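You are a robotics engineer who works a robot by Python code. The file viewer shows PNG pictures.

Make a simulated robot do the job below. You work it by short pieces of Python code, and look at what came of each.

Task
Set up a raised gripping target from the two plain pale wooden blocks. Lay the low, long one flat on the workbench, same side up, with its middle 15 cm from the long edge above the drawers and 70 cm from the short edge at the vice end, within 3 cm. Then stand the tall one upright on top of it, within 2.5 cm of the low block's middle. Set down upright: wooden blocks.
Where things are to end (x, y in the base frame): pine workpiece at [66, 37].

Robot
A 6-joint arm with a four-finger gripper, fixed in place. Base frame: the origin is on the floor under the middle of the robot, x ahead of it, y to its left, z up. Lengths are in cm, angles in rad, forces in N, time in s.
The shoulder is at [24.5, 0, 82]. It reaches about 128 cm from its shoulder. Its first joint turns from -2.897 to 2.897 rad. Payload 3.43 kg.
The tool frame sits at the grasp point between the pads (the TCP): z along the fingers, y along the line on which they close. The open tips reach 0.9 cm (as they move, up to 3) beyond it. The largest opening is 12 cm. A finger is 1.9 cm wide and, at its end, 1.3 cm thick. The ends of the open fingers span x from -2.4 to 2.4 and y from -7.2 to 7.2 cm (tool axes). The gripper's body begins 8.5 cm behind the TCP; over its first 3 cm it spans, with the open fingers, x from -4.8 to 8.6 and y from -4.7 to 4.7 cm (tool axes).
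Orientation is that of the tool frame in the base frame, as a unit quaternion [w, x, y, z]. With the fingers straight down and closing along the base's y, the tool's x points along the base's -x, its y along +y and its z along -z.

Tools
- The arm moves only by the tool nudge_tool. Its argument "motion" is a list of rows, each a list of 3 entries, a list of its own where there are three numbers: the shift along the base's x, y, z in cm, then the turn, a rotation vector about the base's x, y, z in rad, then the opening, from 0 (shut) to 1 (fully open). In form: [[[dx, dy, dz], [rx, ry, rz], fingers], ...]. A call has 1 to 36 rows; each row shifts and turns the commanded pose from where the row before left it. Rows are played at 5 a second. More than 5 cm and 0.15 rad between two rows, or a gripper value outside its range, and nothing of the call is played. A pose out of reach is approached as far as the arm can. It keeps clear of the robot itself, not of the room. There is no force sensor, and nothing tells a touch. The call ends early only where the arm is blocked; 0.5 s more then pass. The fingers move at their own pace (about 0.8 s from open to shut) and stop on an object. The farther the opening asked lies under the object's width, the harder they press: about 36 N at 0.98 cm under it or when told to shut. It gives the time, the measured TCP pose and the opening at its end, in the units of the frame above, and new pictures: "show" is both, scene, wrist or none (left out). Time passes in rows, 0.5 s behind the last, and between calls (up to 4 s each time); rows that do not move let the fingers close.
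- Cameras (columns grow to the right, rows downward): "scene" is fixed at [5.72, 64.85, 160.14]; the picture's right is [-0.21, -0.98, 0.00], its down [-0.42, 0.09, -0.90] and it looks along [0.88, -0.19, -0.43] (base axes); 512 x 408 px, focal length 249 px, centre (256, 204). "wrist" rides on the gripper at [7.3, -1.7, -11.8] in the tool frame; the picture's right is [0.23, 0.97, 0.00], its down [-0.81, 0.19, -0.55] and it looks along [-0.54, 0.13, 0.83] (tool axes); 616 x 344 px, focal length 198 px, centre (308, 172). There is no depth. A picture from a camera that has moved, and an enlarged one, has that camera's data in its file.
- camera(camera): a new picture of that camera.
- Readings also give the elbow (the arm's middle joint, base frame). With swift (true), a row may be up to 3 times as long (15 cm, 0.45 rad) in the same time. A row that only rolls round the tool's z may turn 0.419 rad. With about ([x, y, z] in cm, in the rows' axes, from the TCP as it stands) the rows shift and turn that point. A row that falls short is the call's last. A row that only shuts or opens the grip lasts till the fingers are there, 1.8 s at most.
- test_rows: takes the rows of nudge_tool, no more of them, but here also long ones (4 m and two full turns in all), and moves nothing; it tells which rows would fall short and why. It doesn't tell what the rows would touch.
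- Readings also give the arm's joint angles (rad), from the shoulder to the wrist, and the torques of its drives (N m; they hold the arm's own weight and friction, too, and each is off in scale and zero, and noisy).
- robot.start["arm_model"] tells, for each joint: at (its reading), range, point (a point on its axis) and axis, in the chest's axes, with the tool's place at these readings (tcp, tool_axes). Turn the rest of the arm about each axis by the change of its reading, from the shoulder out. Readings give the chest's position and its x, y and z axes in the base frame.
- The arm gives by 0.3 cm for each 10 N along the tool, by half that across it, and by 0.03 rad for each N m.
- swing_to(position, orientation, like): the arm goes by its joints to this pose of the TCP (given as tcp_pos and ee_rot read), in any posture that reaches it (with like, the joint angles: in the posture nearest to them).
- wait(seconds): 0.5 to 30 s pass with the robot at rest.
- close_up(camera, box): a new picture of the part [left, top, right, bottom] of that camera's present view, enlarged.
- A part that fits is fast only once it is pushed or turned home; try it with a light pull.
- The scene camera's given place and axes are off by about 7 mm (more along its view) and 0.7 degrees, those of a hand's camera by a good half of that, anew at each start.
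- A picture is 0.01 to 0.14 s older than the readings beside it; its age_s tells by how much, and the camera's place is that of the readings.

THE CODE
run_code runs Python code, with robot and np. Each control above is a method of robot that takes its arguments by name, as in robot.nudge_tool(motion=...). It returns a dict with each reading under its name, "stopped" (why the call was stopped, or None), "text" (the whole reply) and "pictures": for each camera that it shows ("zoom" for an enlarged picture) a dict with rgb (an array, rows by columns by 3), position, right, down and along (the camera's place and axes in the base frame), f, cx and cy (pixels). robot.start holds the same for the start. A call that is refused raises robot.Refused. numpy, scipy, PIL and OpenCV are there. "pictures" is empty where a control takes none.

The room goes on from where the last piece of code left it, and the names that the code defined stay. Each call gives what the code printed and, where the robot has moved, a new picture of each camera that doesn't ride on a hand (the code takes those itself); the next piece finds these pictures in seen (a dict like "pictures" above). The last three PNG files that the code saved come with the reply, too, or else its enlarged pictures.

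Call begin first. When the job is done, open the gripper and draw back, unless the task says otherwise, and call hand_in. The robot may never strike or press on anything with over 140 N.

Request:
begin()

```text
The code runs in /workdir/runs/start0.
clock: 0.0
tcp_pos: [44.02, 19.87, 117.0]
ee_rot: [0.0, 0.001, 1.0, 0.001]
width: 11.95
joint angles: [-0.841, -0.513, 0.0, 1.187, -0.009, 1.56, 0.841]
joint torques: [0.72, -0.07, -0.18, -23.59, -0.02, 0.05, -0.05]
elbow: [8.28, -18.2, 125.41]
chest position: [25.68, 0.01, 81.71]
chest axes: [[0.9999, 0.0004, -0.0132], [-0.0004, 1.0, 0.0], [0.0132, 0.0, 0.9999]]
at 0 s; pictures: scene
```

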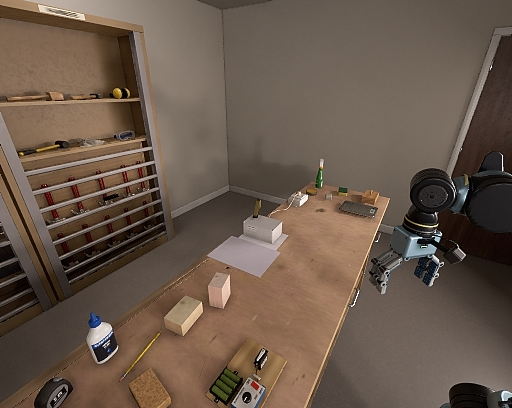

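```python
print(robot.start.keys())
print(robot.start['arm_model'])
print(robot.start['text'])
for k,v in robot.start['pictures'].items():
    print(k,{a:b for a,b in v.items() if a!='rgb'})
from PIL import Image
r=robot.camera(camera='wrist')
print(r['text'])
for k,v in r['pictures'].items():
    print(k,{a:b for a,b in v.items() if a!='rgb'})
    Image.fromarray(v['rgb']).resize((1232,688),Image.LANCZOS).save('w.png')
z=robot.close_up(camera='scene',box=[130,230,300,380])
print(z['text'])
Image.fromarray(z['pictures']['zoom']['rgb']).save('z.png')
Image.fromarray(robot.start['pictures']['scene']['rgb']).resize((1536,1224),Image.LANCZOS).save('s.png')
```

```text
dict_keys(['stopped', 'text', 'clock', 'tcp_pos', 'ee_rot', 'width', 'joint angles', 'joint torques', 'elbow', 'chest position', 'chest axes', 'pictures', 'arm_model'])
{'at': [-0.84142, -0.51243, 0.0, 1.18682, -0.0089, 1.5605, 0.8416], 'range': [[-2.86234, 2.86234], [-0.90757, 1.46608], [0.0, 0.0], [0.48869, 2.9147], [-2.86234, 2.86234], [-2.00713, 2.00713], [-3.00197, 3.00197]], 'point': [[-0.87, 0.0, -15.66], [-1.09, 0.0, 0.34], [-6.14, -5.47, 13.3], [-17.94, -18.22, 43.54], [9.14, 12.32, 60.45], [15.8, 19.78, 60.54], [15.97, 19.79, 54.04]], 'axis': [[0.0132, 0.0, -0.9999], [0.0, 0.0, 0.0], [0.0, 0.0, 0.0], [0.0, 0.0, 0.0], [0.6663, 0.7456, 0.0088], [-0.7454, 0.6664, -0.0187], [0.0267, 0.0017, -0.9997]], 'slides': [False, False, False, False, False, False, False], 'tcp': [16.45, 19.82, 36.25], 'tool_axes': [[-0.9996, 0.0002, -0.0267], [0.0002, 1.0, 0.0017], [0.0267, 0.0017, -0.9997]]}
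clock: 0.0
tcp_pos: [44.02, 19.87, 117.0]
ee_rot: [0.0, 0.001, 1.0, 0.001]
width: 11.95
joint angles: [-0.841, -0.513, 0.0, 1.187, -0.009, 1.56, 0.841]
joint torques: [0.72, -0.07, -0.18, -23.59, -0.02, 0.05, -0.05]
elbow: [8.28, -18.2, 125.41]
chest position: [25.68, 0.01, 81.71]
chest axes: [[0.9999, 0.0004, -0.0132], [-0.0004, 1.0, 0.0], [0.0132, 0.0, 0.9999]]
scene {'position': array([  5.72,  64.85, 160.14]), 'right': array([-0.21  , -0.9777,  0.    ]), 'down': array([-0.4179,  0.0898, -0.904 ]), 'along': array([ 0.8839, -0.1898, -0.4275]), 'f': 249.1, 'cx': 256.0, 'cy': 204.0, 'age_s': 0.082}
wrist {'position': array([ 36.71,  18.07, 128.67]), 'right': array([-0.2305,  0.9731,  0.0015]), 'down': array([0.8103, 0.1912, 0.554 ]), 'along': array([ 0.5387,  0.129 , -0.8325]), 'f': 198.3, 'cx': 308.0, 'cy': 172.0, 'age_s': 0.092}
taken
wrist {'position': array([ 36.71,  18.07, 128.67]), 'right': array([-0.2305,  0.9731,  0.0015]), 'down': array([0.8103, 0.1912, 0.554 ]), 'along': array([ 0.5387,  0.129 , -0.8325]), 'f': 198.3, 'cx': 308.0, 'cy': 172.0, 'age_s': 0.092}
2.72 times; it has an f, cx and cy of its own
at 0 s; pictures: w.png, z.png, s.png
```

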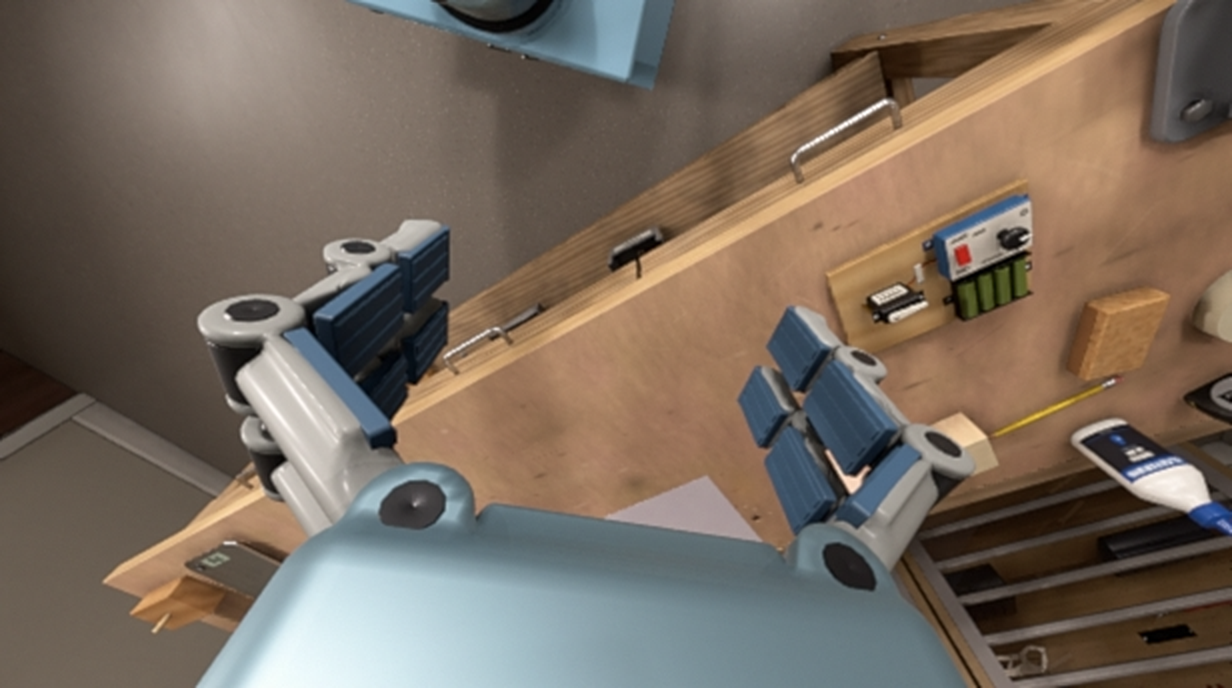

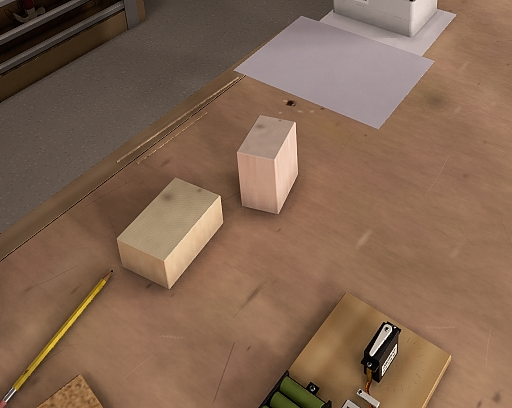

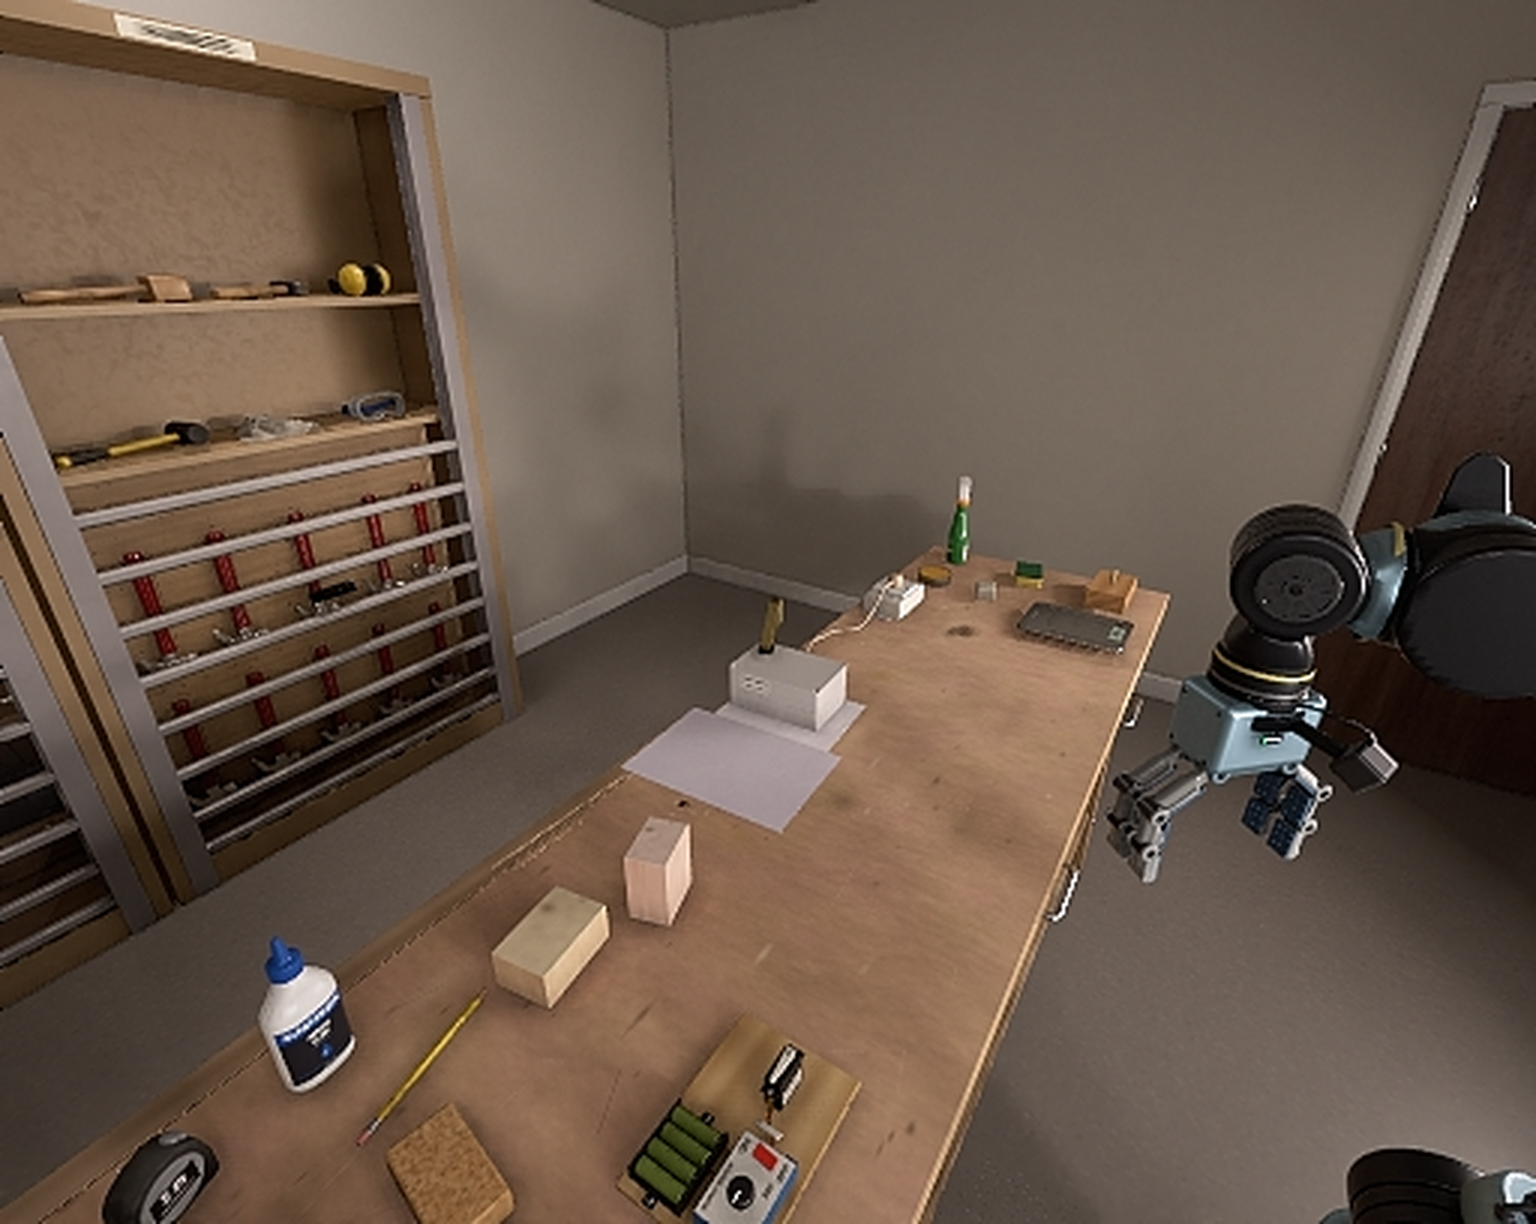

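```python
import cv2
from scipy.spatial.transform import Rotation as Rot
def ray(p,u,v):
    d=np.array(p['along'])+np.array(p['right'])*(u-p['cx'])/p['f']+np.array(p['down'])*(v-p['cy'])/p['f']
    return np.array(p['position'],float),d/np.linalg.norm(d)
def tri(*obs):
    A=np.zeros((3,3));b=np.zeros(3);R=[]
    for p,u,v in obs:
        o,d=ray(p,u,v);M=np.eye(3)-np.outer(d,d);A+=M;b+=M@o;R.append((o,M))
    x=np.linalg.solve(A,b)
    return x.round(2),[round(float(np.linalg.norm(M@(x-o))),2) for o,M in R]
def onz(p,u,v,z):
    o,d=ray(p,u,v);return (o+d*(z-o[2])/d[2]).round(2)
def proj(p,X):
    d=np.array(X,float)-p['position'];w=d@p['along']
    return np.array([p['cx']+p['f']*(d@p['right'])/w,p['cy']+p['f']*(d@p['down'])/w])
S0=robot.start['pictures']['scene'];W0=r['pictures']['wrist'];Z0=z['pictures']['zoom']
print({a:b for a,b in Z0.items() if a!='rgb'})
for n,s,w in [('boardc',(861,1085),(826,272)),('tip',(485,992),(990,436)),('eraser',(360,1142),(1115,381)),('paper',(782,831),(706,477)),('benchcorner',(1170,595),(104,580)),('knot',(683,803),(757,517))]:
    print(n,tri((S0,s[0]/3,s[1]/3),(W0,w[0]/2,w[1]/2)))
```

```text
{'position': array([  5.72,  64.85, 160.14]), 'right': array([-0.21  , -0.9777,  0.    ]), 'down': array([-0.4179,  0.0898, -0.904 ]), 'along': array([ 0.8839, -0.1898, -0.4275]), 'f': 677.7, 'cx': 367.5, 'cy': -70.7, 'age_s': 0.082}
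boardc (array([49.26, 45.98, 86.24]), [0.29, 0.29])
tip (array([67.46, 83.49, 86.75]), [0.29, 0.29])
eraser (array([54.45, 93.14, 86.02]), [0.02, 0.02])
paper (array([86.77, 45.39, 86.02]), [0.02, 0.02])
benchcorner (array([151.83, -69.99,  84.27]), [0.52, 0.52])
knot (array([95.68, 58.61, 85.94]), [0.19, 0.19])
at 0 s; pictures: none, as the robot has not moved
```

```python
H=85.8
for s in [(1170,595),(1105,765),(1030,957),(925,1224)]: print('edge S',onz(S0,s[0]/3,s[1]/3,H))
for s in [(104,580),(400,412),(700,250),(1000,75),(1130,3)]: print('edge W',onz(W0,s[0]/2,s[1]/2,H))
z=robot.close_up(camera='scene',box=[155,260,245,345]);Z1=z['pictures']['zoom'];print(Z1['rgb'].shape,Z1['f'],Z1['cx'],Z1['cy'])
Image.fromarray(Z1['rgb']).resize((Z1['rgb'].shape[1]*2,Z1['rgb'].shape[0]*2),Image.LANCZOS).save('z.png')
for s in [(168,289),(122,266),(223,222),(278,214),(242,206),(298,173)]: print(onz(Z0,*s,H))
print(proj(S0,[66,37,H])*3)
```

```text
edge S [148.29 -66.28  85.8 ]
edge S [91.11 -9.46 85.8 ]
edge S [60.04 21.64 85.8 ]
edge S [37.39 44.37 85.8 ]
edge W [148.68 -68.    85.8 ]
edge W [83.34 -3.31 85.8 ]
edge W [49.96 30.96 85.8 ]
edge W [28.39 51.52 85.8 ]
edge W [21.73 58.28 85.8 ]
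(408, 512, 3) 1195.9 524.8 -268.8
[65.03 76.79 85.8 ]
[69.52 82.57 85.8 ]
[73.72 70.07 85.8 ]
[73.5  62.74 85.8 ]
[75.91 67.46 85.8 ]
[80.32 59.2  85.8 ]
[888.5150843  938.81362271]
at 0 s; pictures: z.png
```

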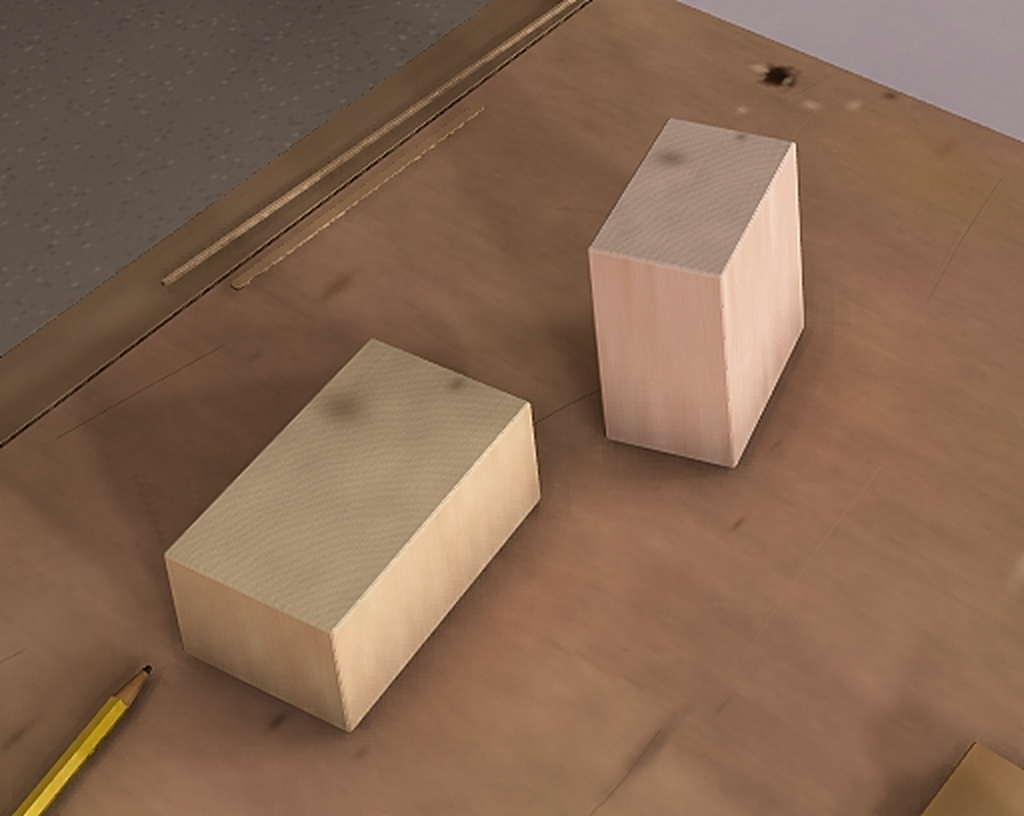

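```python
from scipy.optimize import least_squares
def corner(q,sx,sy,top,H):
    cx,cy,yaw,L,W,h=q
    c,s=np.cos(yaw),np.sin(yaw)
    return np.array([cx+sx*L/2*c-sy*W/2*s,cy+sx*L/2*s+sy*W/2*c,H+h*top])
def fitbox(obs,q0,H):
    def res(q): return np.concatenate([(proj(p,corner(q,*k,H))-np.array(uv))/p['f']*np.linalg.norm(corner(q,*k,H)-p['position']) for p,k,uv in obs])
    o=least_squares(res,q0);return o.x,np.abs(o.fun).max()
lowobs=[(Z1,k,np.array(uv)/2) for k,uv in [((-1,1,1),(165,554)),((1,1,1),(373,339)),((1,-1,1),(529,403)),((-1,-1,1),(332,631)),((-1,1,0),(185,650)),((-1,-1,0),(349,731)),((1,-1,0),(541,496))]]
tallobs=[(Z1,k,np.array(uv)/2) for k,uv in [((-1,1,1),(589,249)),((1,1,1),(670,119)),((1,-1,1),(795,142)),((-1,-1,1),(722,276)),((-1,1,0),(607,437)),((-1,-1,0),(735,467)),((1,-1,0),(804,327))]]
ql,e=fitbox(lowobs,[71,76,-0.65,11,7,5],H);print(ql.round(2),e)
qt,e=fitbox(tallobs,[78,63,-0.5,7,5,9],H);print(qt.round(2),e)
import inspect
print(robot.test_rows(motion=[[[15,45,0],[0,0,0],1]])['text'])
print(robot.test_rows(motion=[[[15,45,0],[0,0,0.8],1]])['text'])
print(robot.test_rows(motion=[[[15,45,0],[0,0,-0.65],1]])['text'])
```

```text
[71.6  76.24 -0.66 10.87  7.33  4.82] 0.06788906903743498
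[78.03 63.28 -0.48  7.45  5.33  9.67] 0.06529649253169652
every row is in reach
every row is in reach
every row is in reach
at 0 s; pictures: scene
```

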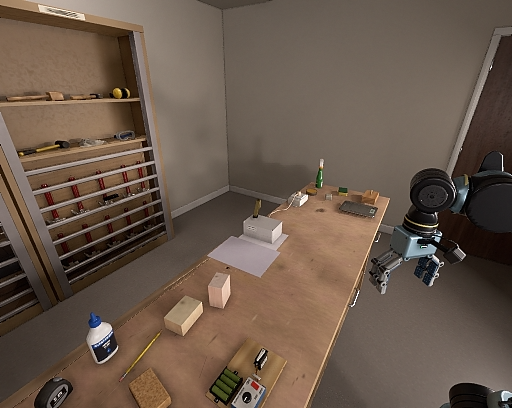

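```python
state={'r':robot.start}
R0=Rot.from_quat([0,1,0,0])
def q2R(q): return Rot.from_quat([q[1],q[2],q[3],q[0]])
cmd={'p':np.array(robot.start['tcp_pos'],float),'R':q2R(robot.start['ee_rot']),'g':1.0}
def down(yaw): return Rot.from_rotvec([0,0,yaw])*R0
def rows_to(p,R,g,step=3.0,rstep=0.1,ease=True):
    dp=np.array(p,float)-cmd['p'];rv=(R*cmd['R'].inv()).as_rotvec()
    n=max(1,int(np.ceil(max(np.linalg.norm(dp)/step,np.linalg.norm(rv)/rstep))))
    w=np.ones(n)
    if ease and n>=2: w=np.concatenate([[0.33,0.67],np.ones(n-1),[0.67,0.33]])
    w=w/w.sum()
    return [[(dp*a).tolist(),(rv*a).tolist(),g] for a in w]
def report(r):
    R=q2R(r['ee_rot'])
    print('t',r['clock'],'tcp',r['tcp_pos'],'rot',(R*R0.inv()).as_rotvec().round(3),'w',r['width'],'stopped',r['stopped'])
    print('  q',r['joint angles'],'tau',r['joint torques'],'elbow',r['elbow'])
def go(p=None,R=None,g=None,step=3.0,rstep=0.1,show='wrist',ease=True):
    p=cmd['p'] if p is None else np.array(p,float);R=cmd['R'] if R is None else R;g=cmd['g'] if g is None else g
    rows=rows_to(p,R,g,step,rstep,ease)
    for i in range(0,len(rows),36):
        r=robot.nudge_tool(motion=rows[i:i+36],show=show)
        if r['stopped']:
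            print(r['text']);cmd.update(p=np.array(r['tcp_pos'],float),R=q2R(r['ee_rot']),g=g);state['r']=r;return r
    cmd.update(p=p,R=R,g=g);state['r']=r;report(r);return r
def save(p,name,k=2):
    im=p['rgb'];Image.fromarray(im).resize((int(im.shape[1]*k),int(im.shape[0]*k)),Image.LANCZOS).save(name)
r=go([50,50,124],down(0.55))
W1=robot.camera(camera='wrist')['pictures']['wrist'];save(W1,'w.png')
```

```text
t 4.0 tcp [49.85, 50.09, 124.09] rot [0.    0.002 0.555] w 11.95 stopped None
  q [-1.134, 0.093, 0.0, 1.164, -0.012, 1.566, 0.581] tau [-0.02, -26.37, -0.75, -23.08, 0.01, -0.09, -0.03] elbow [26.6, 4.21, 131.62]
at 4 s; pictures: scene, w.png
```

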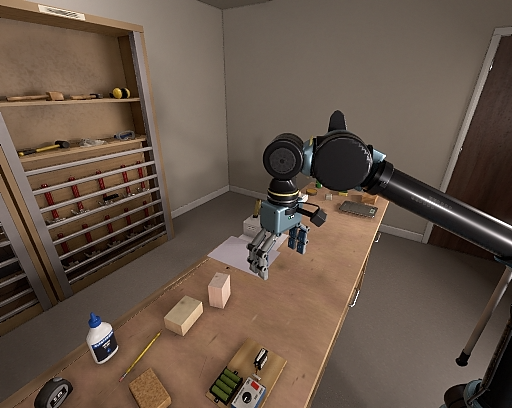

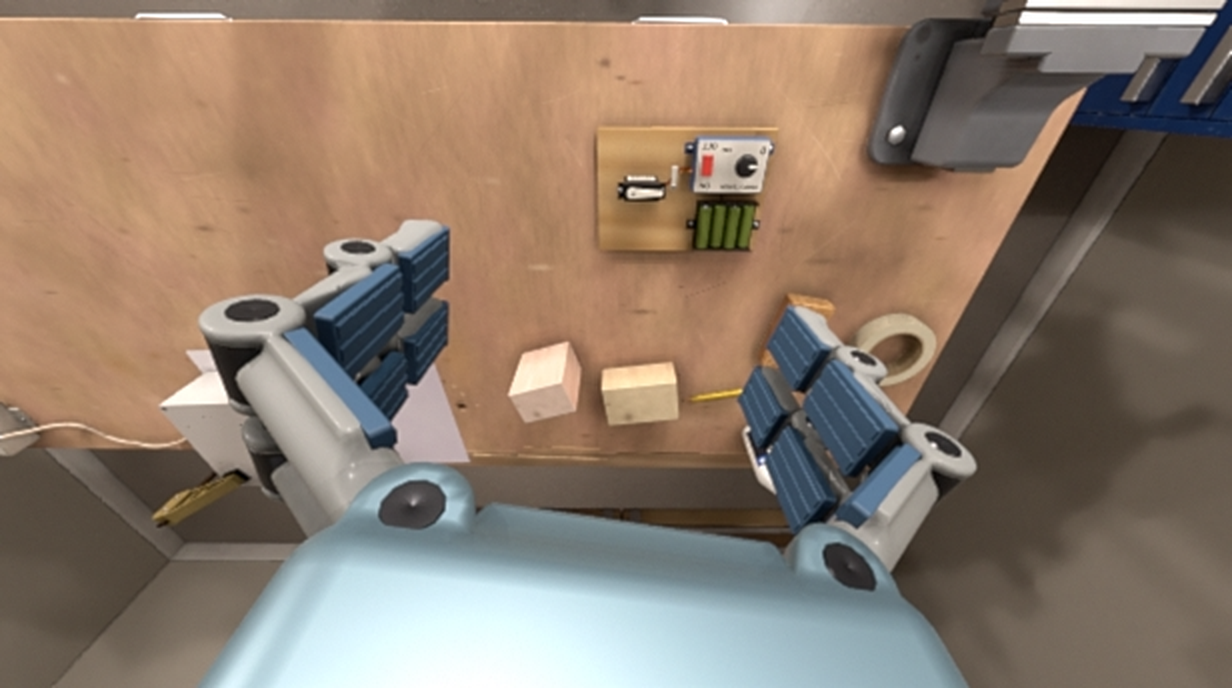

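```python
T=np.array([66,37.])
for s in [(0,19),(300,21),(560,23),(850,26)]:
    X=onz(W1,s[0]/2,s[1]/2,H);print('front',X,((T-X[:2])@np.array([1,1])/2**.5).round(2))
for s in [(1083,95),(1030,190),(970,292),(915,400)]:
    X=onz(W1,s[0]/2,s[1]/2,H);print('end',X,((T-X[:2])@np.array([1,-1])/2**.5).round(2))
def overlay(p,boxes,name,k=2):
    im=cv2.resize(p['rgb'],None,fx=k,fy=k,interpolation=cv2.INTER_CUBIC).copy()
    for q,Hb in boxes:
        for sx in(-1,1):
            for sy in (-1,1):
                for t in (0,1):
                    u=proj(p,corner(q,sx,sy,t,Hb))*k
                    cv2.circle(im,(int(u[0]),int(u[1])),2,(255,0,0) if t else (0,0,255),-1)
    Image.fromarray(im).save(name)
ZW1=robot.close_up(camera='wrist',box=[240,155,360,225])['pictures']['zoom']
overlay(ZW1,[(ql,H),(qt,H)],'z.png')
print(ZW1['rgb'].shape)
for n,a,b,c in [('boardc',(861,1085),(826,272),(598,127)),('tip',(485,992),(990,436),(690,400)),('knot',(683,803),(757,517),(462,406))]:
    print(n,tri((W1,c[0]/2,c[1]/2),(W0,b[0]/2,b[1]/2)),tri((W1,c[0]/2,c[1]/2),(S0,a[0]/3,a[1]/3)))
```

```text
front [83.55 -1.24 85.8 ] 14.63
front [62.96 19.53 85.8 ] 14.5
front [45.04 37.63 85.8 ] 14.38
front [24.96 58.   85.8 ] 14.17
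end [10.09 81.   85.8 ] 70.65
end [16.97 87.8  85.8 ] 70.59
end [26.92 97.03 85.8 ] 70.08
end [ 40.53 111.59  85.8 ] 70.75
(344, 616, 3)
boardc (array([49.1 , 46.45, 85.32]), [0.15, 0.15]) (array([48.74, 46.4 , 87.66]), [0.02, 0.02])
tip (array([67.64, 85.2 , 85.47]), [0.38, 0.38]) (array([66.03, 82.96, 88.6 ]), [0.21, 0.21])
knot (array([95.76, 58.92, 85.44]), [0.18, 0.18]) (array([94.12, 58.61, 87.15]), [0.25, 0.25])
at 4 s; pictures: z.png
```

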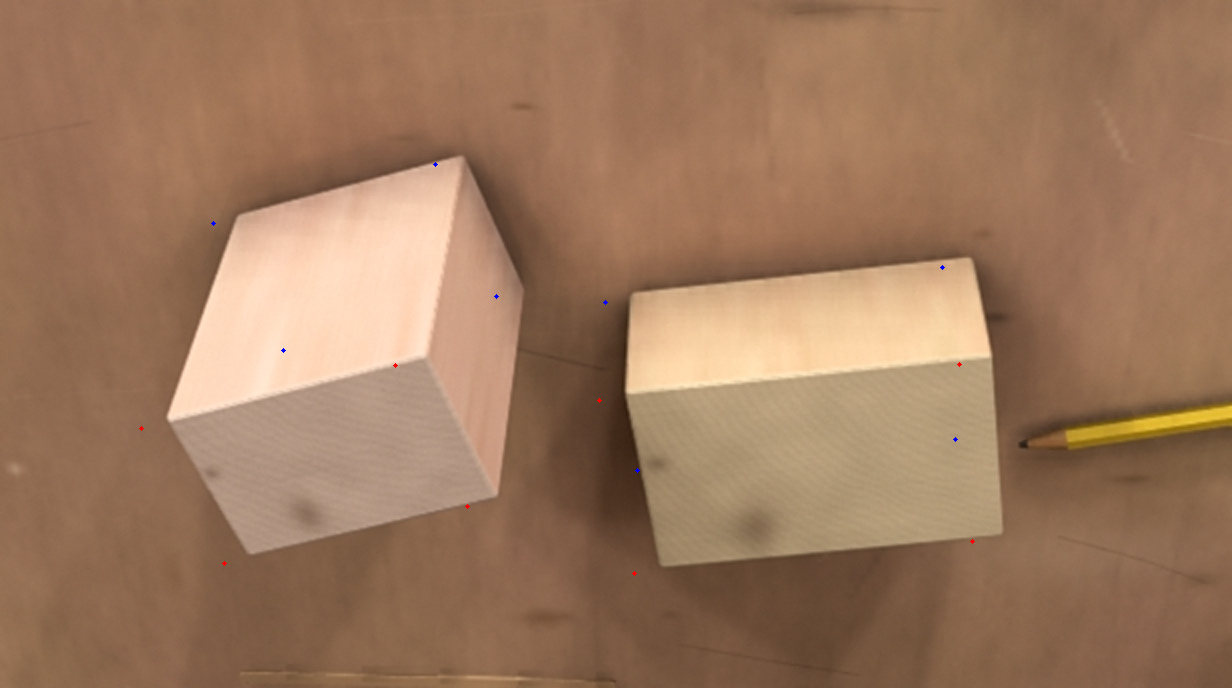

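```python
r=go([70.8,76.6,112],down(-0.66))
W2=robot.camera(camera='wrist')['pictures']['wrist'];save(W2,'w.png')
a=np.array([proj(W2,corner(q,sx,sy,t,H)) for q in (ql,qt) for sx in(-1,1) for sy in(-1,1) for t in(0,1)]);print(a.min(0),a.max(0))
```

```text
t 7.4 tcp [68.62, 73.68, 113.28] rot [-0.002  0.002 -0.532] w 11.95 stopped None
  q [-1.051, 0.906, 0.0, 0.948, -0.01, 1.566, 1.583] tau [-0.58, -53.99, 0.07, -20.93, 0.08, 0.01, -0.08] elbow [44.13, 33.82, 112.66]
[251.62522005  64.23164548] [361.71169869 191.62176323]
at 7 s; pictures: scene, w.png
```

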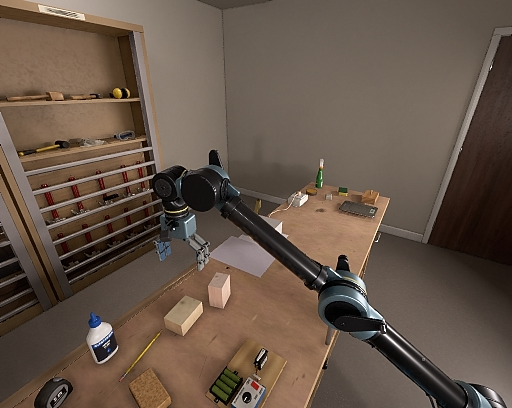

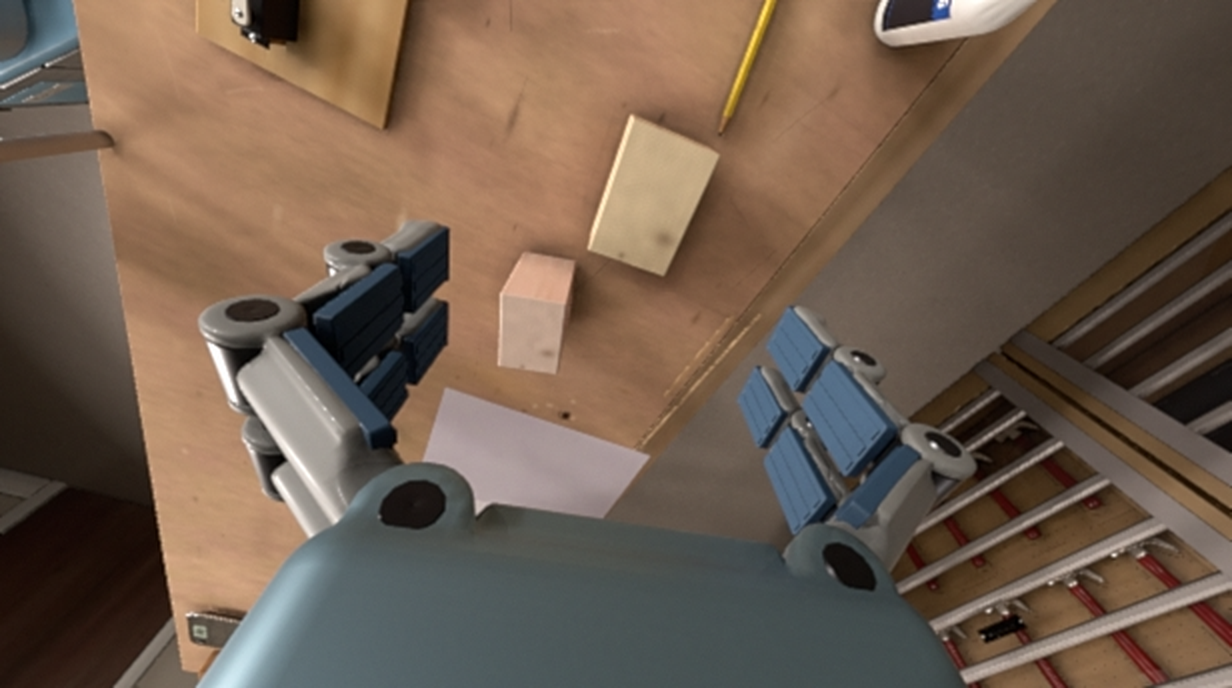

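```python
print(r['text'])
cmd.update(p=np.array(r['tcp_pos'],float),R=q2R(r['ee_rot']))
print(robot.test_rows(motion=[[[2.2,2.9,-1.3],[0,0,-0.13],1],[[0,0,-12],[0,0,0],1],[[0,0,-12],[0,0,0],1]])['text'])
```

```text
clock: 7.4
tcp_pos: [68.62, 73.68, 113.28]
ee_rot: [-0.001, 0.263, 0.965, -0.001]
width: 11.95
joint angles: [-1.051, 0.906, 0.0, 0.948, -0.01, 1.566, 1.583]
joint torques: [-0.58, -53.99, 0.07, -20.93, 0.08, 0.01, -0.08]
elbow: [44.13, 33.82, 112.66]
out of reach, approached as far as the arm can: row 14 (row 14: the arm is stretched; short by 1.2 cm and 0.035 rad)
joints allow a turn about the tool's z of: [1.396, -4.538]
chest position: [25.67, 0.02, 81.7]
chest axes: [[0.9999, 0.0001, -0.0133], [-0.0001, 1.0, -0.0001], [0.0133, 0.0001, 0.9999]]
would fall short: row 1 (row 1: the arm is stretched; short by 3.7 cm and 0.122 rad; another posture of the arm reaches the last pose)
at 7 s; pictures: scene
```

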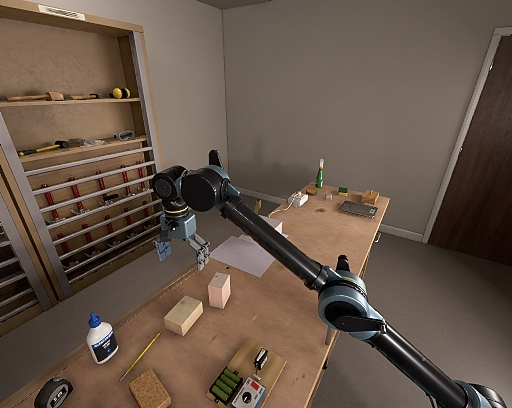

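```python
def test(poses):
    p=cmd['p'].copy();R=cmd['R'];rows=[]
    for pp,RR in poses:
        rows.append([(np.array(pp)-p).tolist(),(RR*R.inv()).as_rotvec().tolist(),cmd['g']]);p=np.array(pp,float);R=RR
    return robot.test_rows(motion=rows)['text']
for zz in (106,103,100,97,94):
    print(zz,test([([68.6,73.7,zz],down(-0.66)),([71.3,76.9,zz],down(-0.66)),([71.3,76.9,88],down(-0.66))]))
ZW2=robot.close_up(camera='wrist',box=[190,50,440,190])['pictures']['zoom']
overlay(ZW2,[(ql,H),(qt,H)],'z.png')
```

```text
106 every row is in reach
103 every row is in reach
100 every row is in reach
97 every row is in reach
94 every row is in reach
at 7 s; pictures: scene, z.png
```

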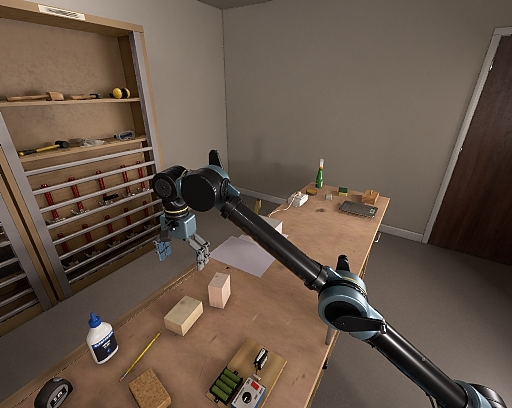

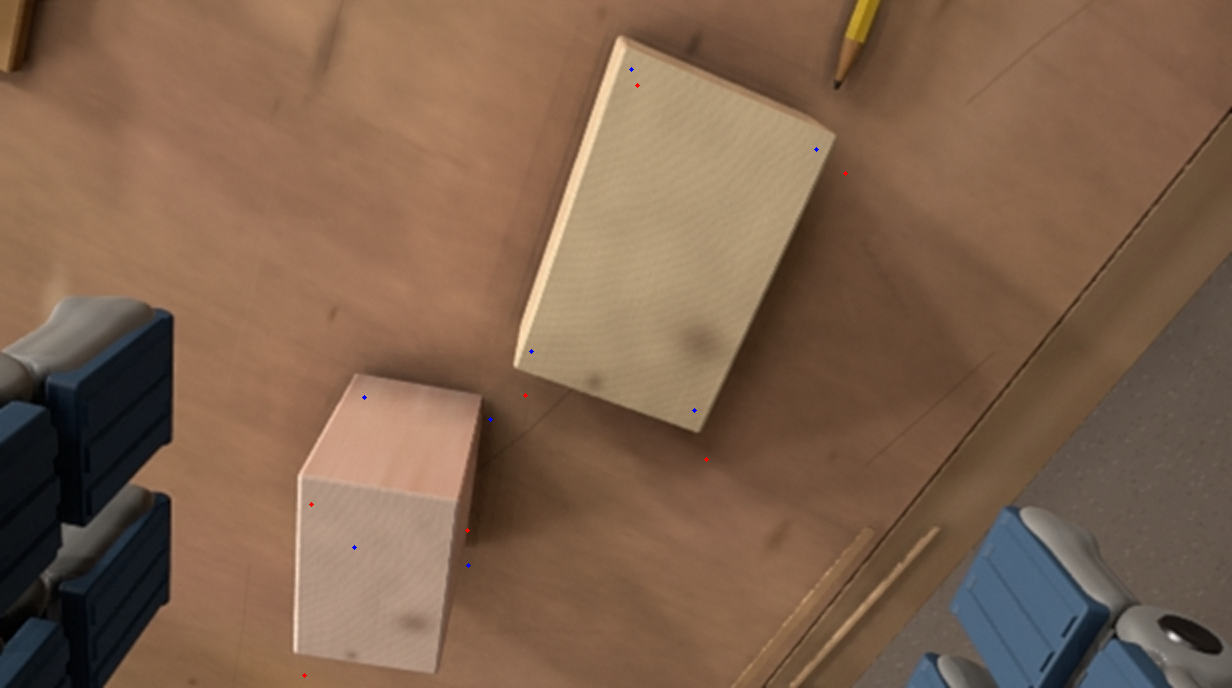

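```python
_rep=report
def report(r):
    _rep(r)
    for l in r['text'].split('\n'):
        if 'reach' in l or 'short' in l or 'block' in l: print('  !!',l)
r=go([68.6,73.7,105],down(-0.66),step=2.5)
r=go([70.8,76.9,102],down(-0.66),step=2)
W3=robot.camera(camera='wrist')['pictures']['wrist'];save(W3,'w.png')
ZW3=robot.close_up(camera='wrist',box=[170,70,440,225])['pictures']['zoom']
overlay(ZW3,[(ql,H),(qt,H)],'z.png')
```

```text
t 9.1 tcp [68.56, 73.74, 104.88] rot [ 0.002  0.002 -0.658] w 11.95 stopped None
  q [-1.049, 0.695, 0.0, 1.346, -0.01, 1.562, 1.709] tau [-0.94, -50.1, -0.24, -24.4, 0.06, 0.07, -0.05] elbow [40.11, 27.66, 120.02]
t 10.7 tcp [70.69, 77.16, 101.81] rot [ 0.     0.002 -0.658] w 11.95 stopped None
  q [-1.045, 0.812, 0.0, 1.325, -0.01, 1.564, 1.703] tau [0.75, -55.43, 0.08, -24.09, 0.03, 0.08, -0.05] elbow [42.68, 31.19, 116.42]
at 11 s; pictures: scene, w.png, z.png
```

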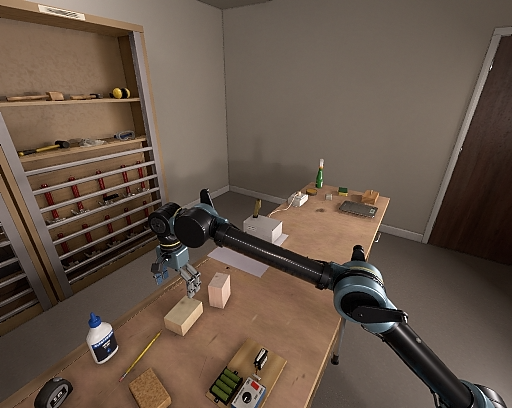

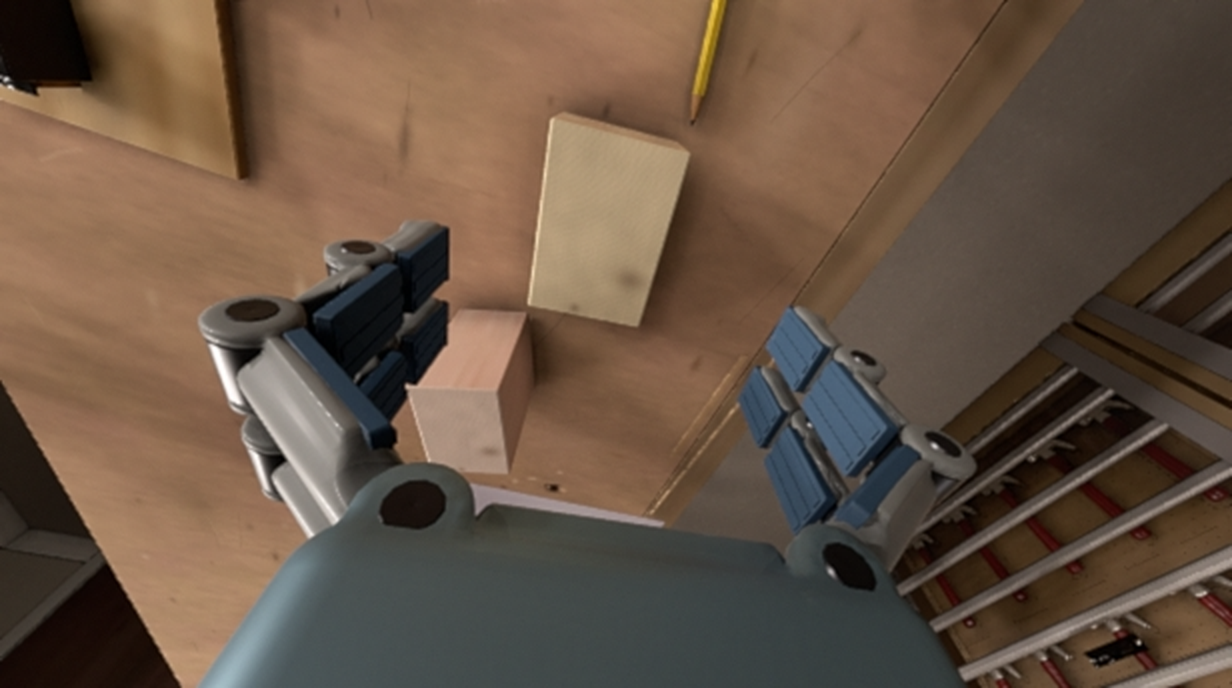

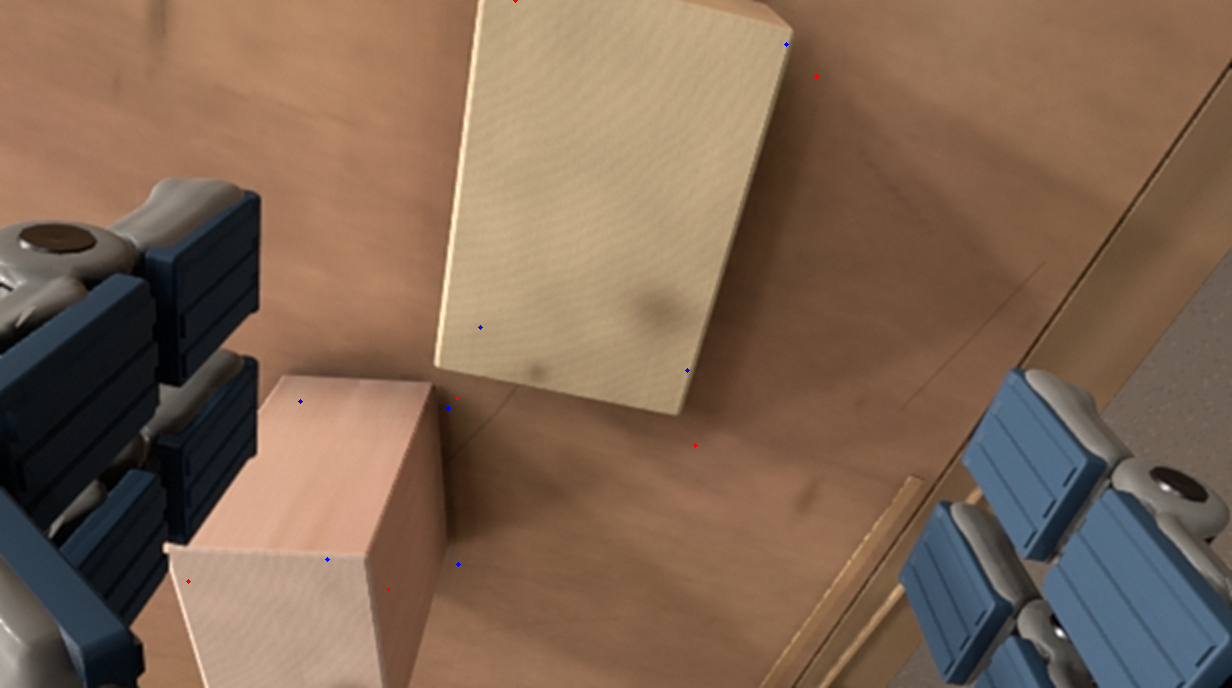

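```python
def O(p,l,k=2): return [(p,a,np.array(b)/k) for a,b in l]
LO=lowobs+O(ZW1,[((1,-1,1),(627,393)),((-1,-1,1),(990,356)),((-1,1,1),(1002,533)),((1,1,1),(661,566)),((1,-1,0),(631,293)),((-1,-1,0),(972,257))])\
 +O(ZW2,[((-1,-1,1),(625,46)),((-1,1,1),(836,135)),((1,1,1),(698,432)),((1,-1,1),(515,366)),((-1,-1,0),(619,36))])\
 +O(W3,[((-1,-1,1),(551,118)),((-1,1,1),(689,153)),((-1,-1,0),(563,112))])+O(ZW3,[((1,1,1),(679,415)),((1,-1,1),(435,366)),((-1,1,1),(793,31))])
TO=tallobs+O(ZW1,[((1,-1,1),(167,418)),((-1,-1,1),(426,356)),((-1,1,1),(497,495)),((1,1,1),(249,554)),((1,-1,0),(237,214)),((-1,-1,0),(463,155)),((-1,1,0),(524,289))])\
 +O(ZW2,[((-1,-1,1),(300,475)),((-1,1,1),(458,501)),((1,1,1),(436,673)),((1,-1,1),(294,652)),((-1,-1,0),(355,374)),((-1,1,0),(482,396))])\
 +O(ZW3,[((-1,-1,1),(166,547)),((-1,1,1),(366,554)),((-1,-1,0),(281,376)),((-1,1,0),(433,382))])+O(W3,[((1,1,1),(509,472))])
def adj(p,d):
    B=np.array([p['right'],p['down'],p['along']]).T
    B2=B@Rot.from_rotvec(d[3:]).as_matrix()
    q=dict(p);q.update(position=p['position']+B@d[:3],right=B2[:,0],down=B2[:,1],along=B2[:,2]);return q
def isS(p): return abs(p['position'][2]-160.14)<0.01
PT=[[(W0,757/2,517/2),(W1,462/2,406/2),(W2,566/2,415/2),(W3,552/2,488/2),(Z1,778/2,76/2)],
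    [(W0,990/2,436/2),(ZW1,1019/2,445/2),(ZW2,836/2,89/2),(W3,692/2,124/2),(Z1,151/2,667/2)],
    [(W0,826/2,272/2),(W1,598/2,127/2),(S0,861/3,1085/3)]]
def res(x):
    Hh=x[12];dw=x[13:19];ds=x[19:25];out=[]
    for obs,q in((LO,x[:6]),(TO,x[6:12])):
        for p,k,uv in obs:
            pp=adj(p,ds if isS(p) else dw);X=corner(q,*k,Hh)
            out+=list((proj(pp,X)-uv)/p['f']/0.003)
    for i,l in enumerate(PT):
        for p,u,v in l:
            pp=adj(p,ds if isS(p) else dw)
            out+=list((proj(pp,x[25+3*i:28+3*i])-[u,v])/p['f']/0.005)
    out+=list(dw[:3]/0.3)+list(dw[3:]/0.005)+list(ds[:3]/0.6)+list(ds[3:]/0.009)
    return np.array(out)
o=least_squares(res,np.r_[ql,qt,H,np.zeros(12),95.7,58.8,85.6,67.5,85,86,49,46,86])
x=o.x;np.set_printoptions(suppress=True,linewidth=150)
print(x[:6].round(2),x[6:12].round(2),x[12].round(2));print(x[13:19].round(3),x[19:25].round(3),x[25:].round(2));print(np.abs(o.fun).max(),o.fun.std())
print(np.sqrt(np.diag(np.linalg.inv(o.jac.T@o.jac)))[:13].round(2))
```

```text
[70.3  76.48 -0.65 10.76  7.24  4.95] [76.86 63.63 -0.48  7.5   5.31  9.49] 85.78
[ 0.303 -0.093 -0.12   0.002 -0.001  0.   ] [-0.108  0.365 -0.299 -0.005 -0.001 -0.001] [94.77 58.75 85.74 67.53 83.69 86.41 48.72 46.37 85.76]
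1.2803790051237203 0.38331530881294845
[0.11 0.13 0.   0.08 0.06 0.13 0.08 0.1  0.01 0.08 0.06 0.1  0.34]
at 11 s; pictures: none, as the robot has not moved
```

```python
ql=x[:6].copy();qt=x[6:12].copy();H=x[12];DW=x[13:19].copy();DS=x[19:25].copy()
ZS=robot.close_up(camera='scene',box=[290,230,512,408])['pictures']['zoom'];save(ZS,'z.png')
ZS2=robot.close_up(camera='scene',box=[305,300,385,380])['pictures']['zoom'];save(ZS2,'z2.png')
Image.fromarray(W2['rgb'][0:150,0:200]).resize((1000,750),Image.LANCZOS).save('w.png')
```

```text
at 11 s; pictures: z.png, z2.png, w.png
```

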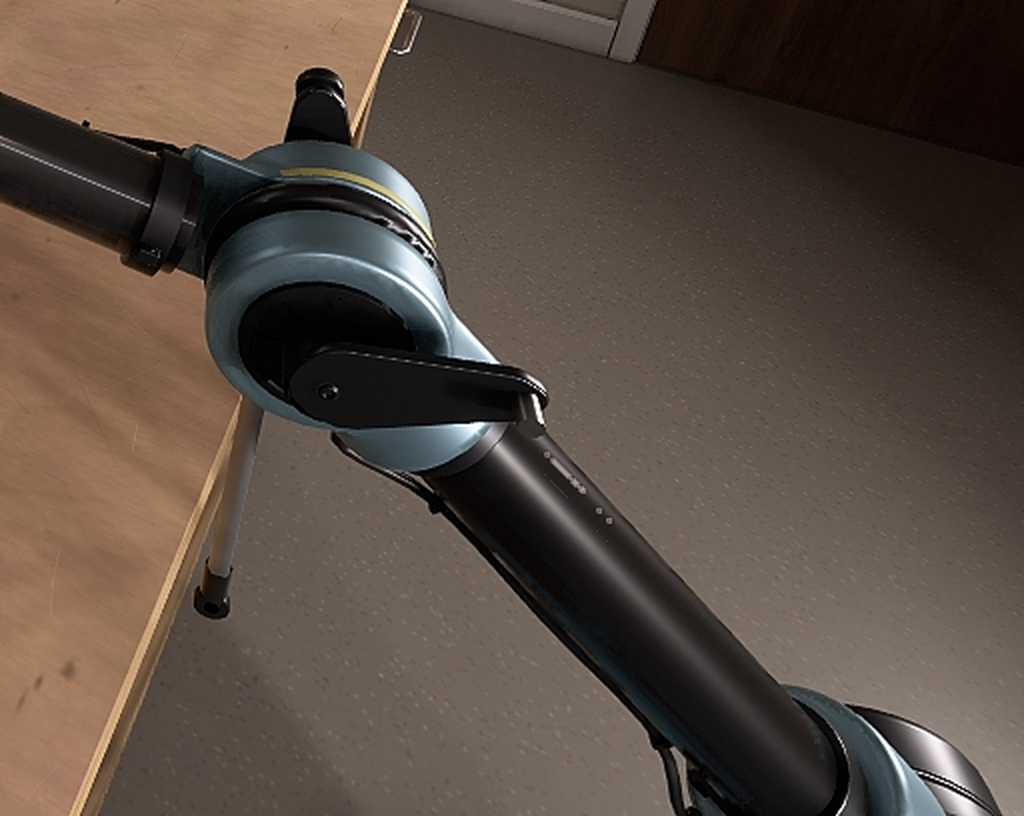

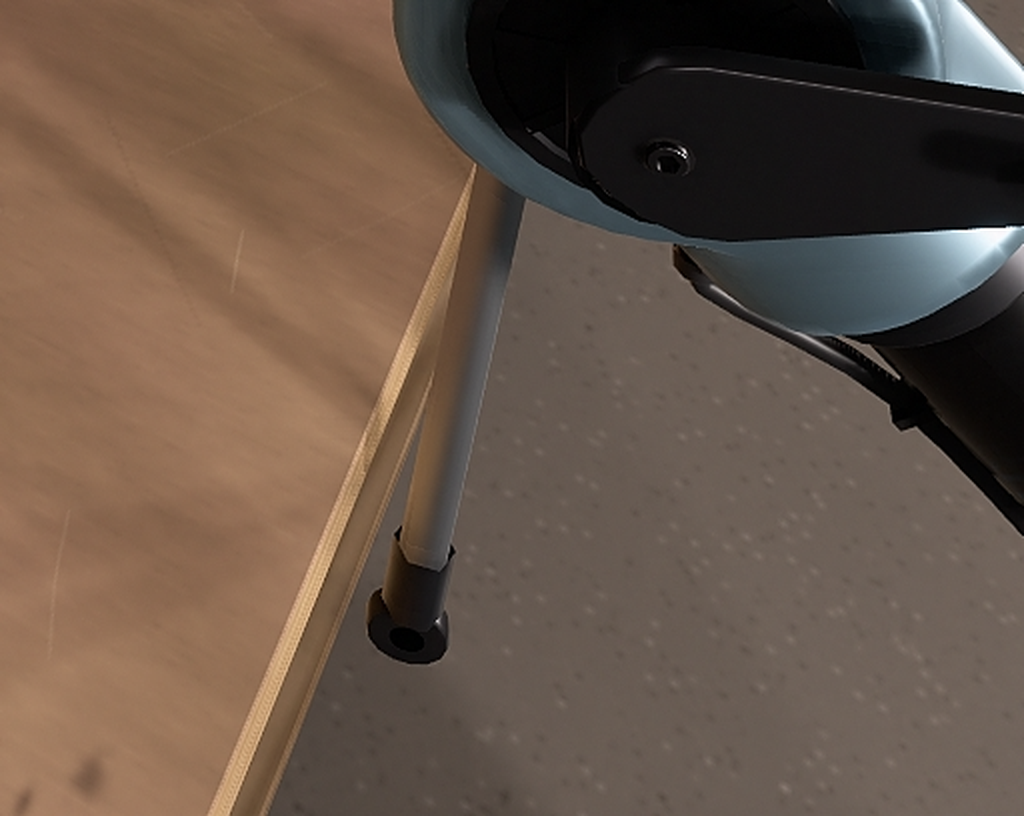

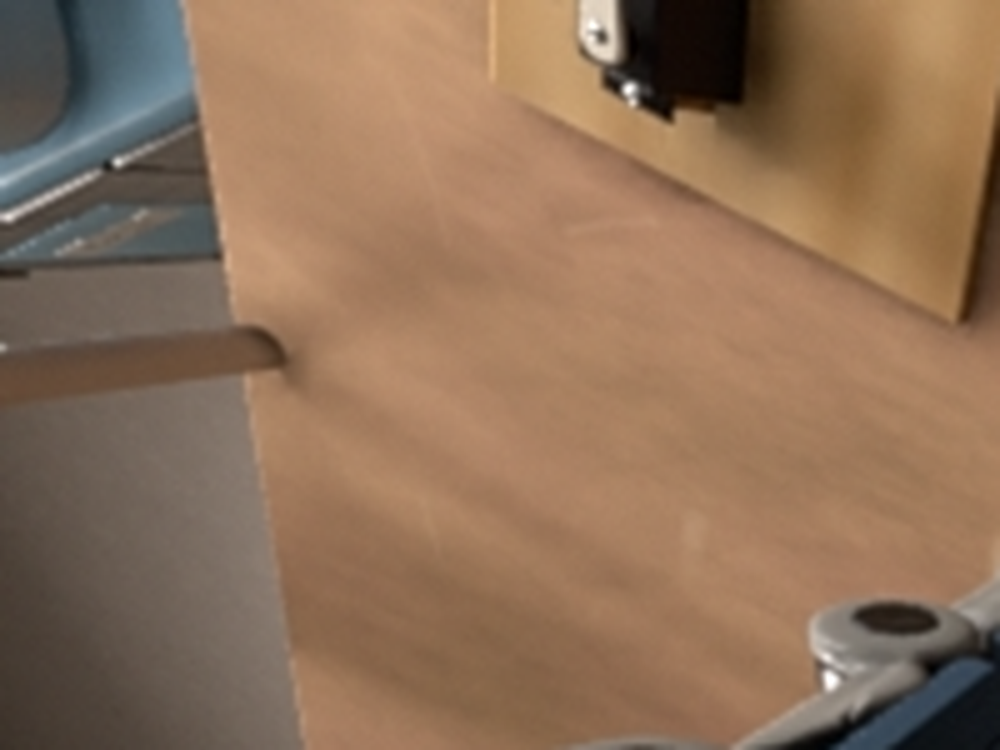

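```python
am=robot.start['arm_model'];CP=np.array([25.68,0.01,81.71]);CA=np.array(robot.start['chest axes']).T
P=[CP+CA@np.array(p) for p in am['point']];AX=[CA@np.array(a) for a in am['axis']];q0=np.array(am['at'])
hz=np.cross([0,0,1],AX[4]*[1,1,0]);hz/=np.linalg.norm(hz)
AX[1]=hz;AX[3]=hz;AX[2]=hz
tcp0=CP+CA@np.array(am['tcp'])
def T_(a,p,th):
    R=Rot.from_rotvec(a/np.linalg.norm(a)*th).as_matrix();M=np.eye(4);M[:3,:3]=R;M[:3,3]=p-R@p;return M
def ap(M,p): return M[:3,:3]@p+M[:3,3]
QS={'t4':[-1.134,0.093,0,1.164,-0.012,1.566,0.581],'t7':[-1.051,0.906,0,0.948,-0.01,1.566,1.583],'t9':[-1.049,0.695,0,1.346,-0.01,1.562,1.709],'t11':[-1.045,0.812,0,1.325,-0.01,1.564,1.703]}
def links(q):
    d=np.array(q)-q0
    M1=T_(AX[0],P[0],d[0]);M2=M1@T_(hz,P[1],d[1]);M4=M2@T_(hz,P[3],d[3])
    Mp=M2@T_(hz,P[3],-d[1])
    return {'upper':M2,'fore':M4,'level':Mp,'base':M1}
for k,q in QS.items():
    L=links(q);print(k,ap(L['upper'],P[3]).round(1),ap(L['fore'],P[4]).round(1))
print(P[3],P[4],P[5],tcp0)
Sa=adj(S0,DS)
print('W2 rod on bench',onz(adj(W2,DW),54,70,H))
for name in ('upper','fore','level'):
    A=np.zeros((3,3));b=np.zeros(3);RR=[]
    for k,uv in (('t4',(462,361)),('t11',(336.3,362.3))):
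        Mi=np.linalg.inv(links(QS[k])[name]);o,d=ray(Sa,*uv);o=ap(Mi,o);d=Mi[:3,:3]@d
        M=np.eye(3)-np.outer(d,d);A+=M;b+=M@o;RR.append((o,M))
    X=np.linalg.solve(A,b)
    print(name,[np.linalg.norm(M@(X-o)).round(2) for o,M in RR],np.linalg.norm(X-P[3]).round(1),{k:ap(links(q)[name],X).round(1) for k,q in QS.items()})
```

```text
t4 [ 26.6   4.2 131.7] [ 44.9  43.4 123. ]
t7 [ 44.1  34.  112.8] [59.4 60.9 81.2]
t9 [ 40.5  27.7 120.3] [52.7 48.9 83.6]
t11 [ 42.7  31.3 116.3] [53.2 49.3 77.4]
[  8.32381  -18.217176 125.482454] [ 35.612098  12.333656 142.033307] [ 42.269636  19.79632  142.035386] [ 42.598927  19.83658  117.739235]
W2 rod on bench [52.02 32.1  85.78]
upper [np.float64(2.7), np.float64(2.7)] 23.1 {'t4': array([ 27.2,  21.7, 116.6]), 't7': array([38.2, 37.5, 90.7]), 't9': array([36.9, 35.2, 98.7]), 't11': array([37.9, 36.6, 94.4])}
fore [np.float64(3.52), np.float64(3.52)] 22.8 {'t4': array([ 26.5,  23.5, 119.5]), 't7': array([40.8, 44.7, 92.9]), 't9': array([35.3, 35. , 99.4]), 't11': array([36.6, 36.9, 95.1])}
level [np.float64(0.36), np.float64(0.36)] 40.4 {'t4': array([35. ,  1.6, 92.2]), 't7': array([52.2, 30.8, 73.3]), 't9': array([48.6, 24.4, 80.9]), 't11': array([50.9, 27.9, 76.9])}
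at 11 s; pictures: none, as the robot has not moved
```

```python
L1=np.linalg.norm(P[3]-P[1]);L2=np.linalg.norm(P[4]-P[3])
def rodgap(p):
    d=np.array(p[:2])-P[1][:2];rr=np.linalg.norm(d);u=d/rr;w=np.array([rr-10.0,p[2]+24.3-P[1][2]]);D=np.linalg.norm(w)
    a=np.arctan2(w[1],w[0])+np.arccos(np.clip((L1**2+D**2-L2**2)/(2*L1*D),-1,1))
    e=P[1][:2]+u*L1*np.cos(a);rod=e+u*1.8+np.array([u[1],-u[0]])*8.6
    return round(float((81.8-rod.sum())/2**.5),1)
for p in [(68.62,73.68,113.28),(70.69,77.16,101.8),(70.3,76.5,95),(70.3,76.5,89.2),(76.9,63.6,104),(76.9,63.6,92),(66,37,100)]: print(p,rodgap(p))
r=go([70.35,76.35,95],down(-0.65),step=1.5)
W4=robot.camera(camera='wrist')['pictures']['wrist'];overlay(adj(W4,DW),[(ql,H),(qt,H)],'w.png')
```

```text
(68.62, 73.68, 113.28) -1.7
(70.69, 77.16, 101.8) 0.7
(70.3, 76.5, 95) 2.7
(70.3, 76.5, 89.2) 2.6
(76.9, 63.6, 104) 9.5
(76.9, 63.6, 92) 9.3
(66, 37, 100) 37.1
t 12.8 tcp [70.45, 76.54, 94.82] rot [ 0.002  0.002 -0.658] w 11.95 stopped None
  q [-1.045, 0.754, 0.0, 1.531, -0.01, 1.562, 1.703] tau [0.28, -52.84, 0.02, -24.64, 0.05, 0.11, -0.04] elbow [41.55, 29.46, 118.08]
at 13 s; pictures: scene, w.png
```

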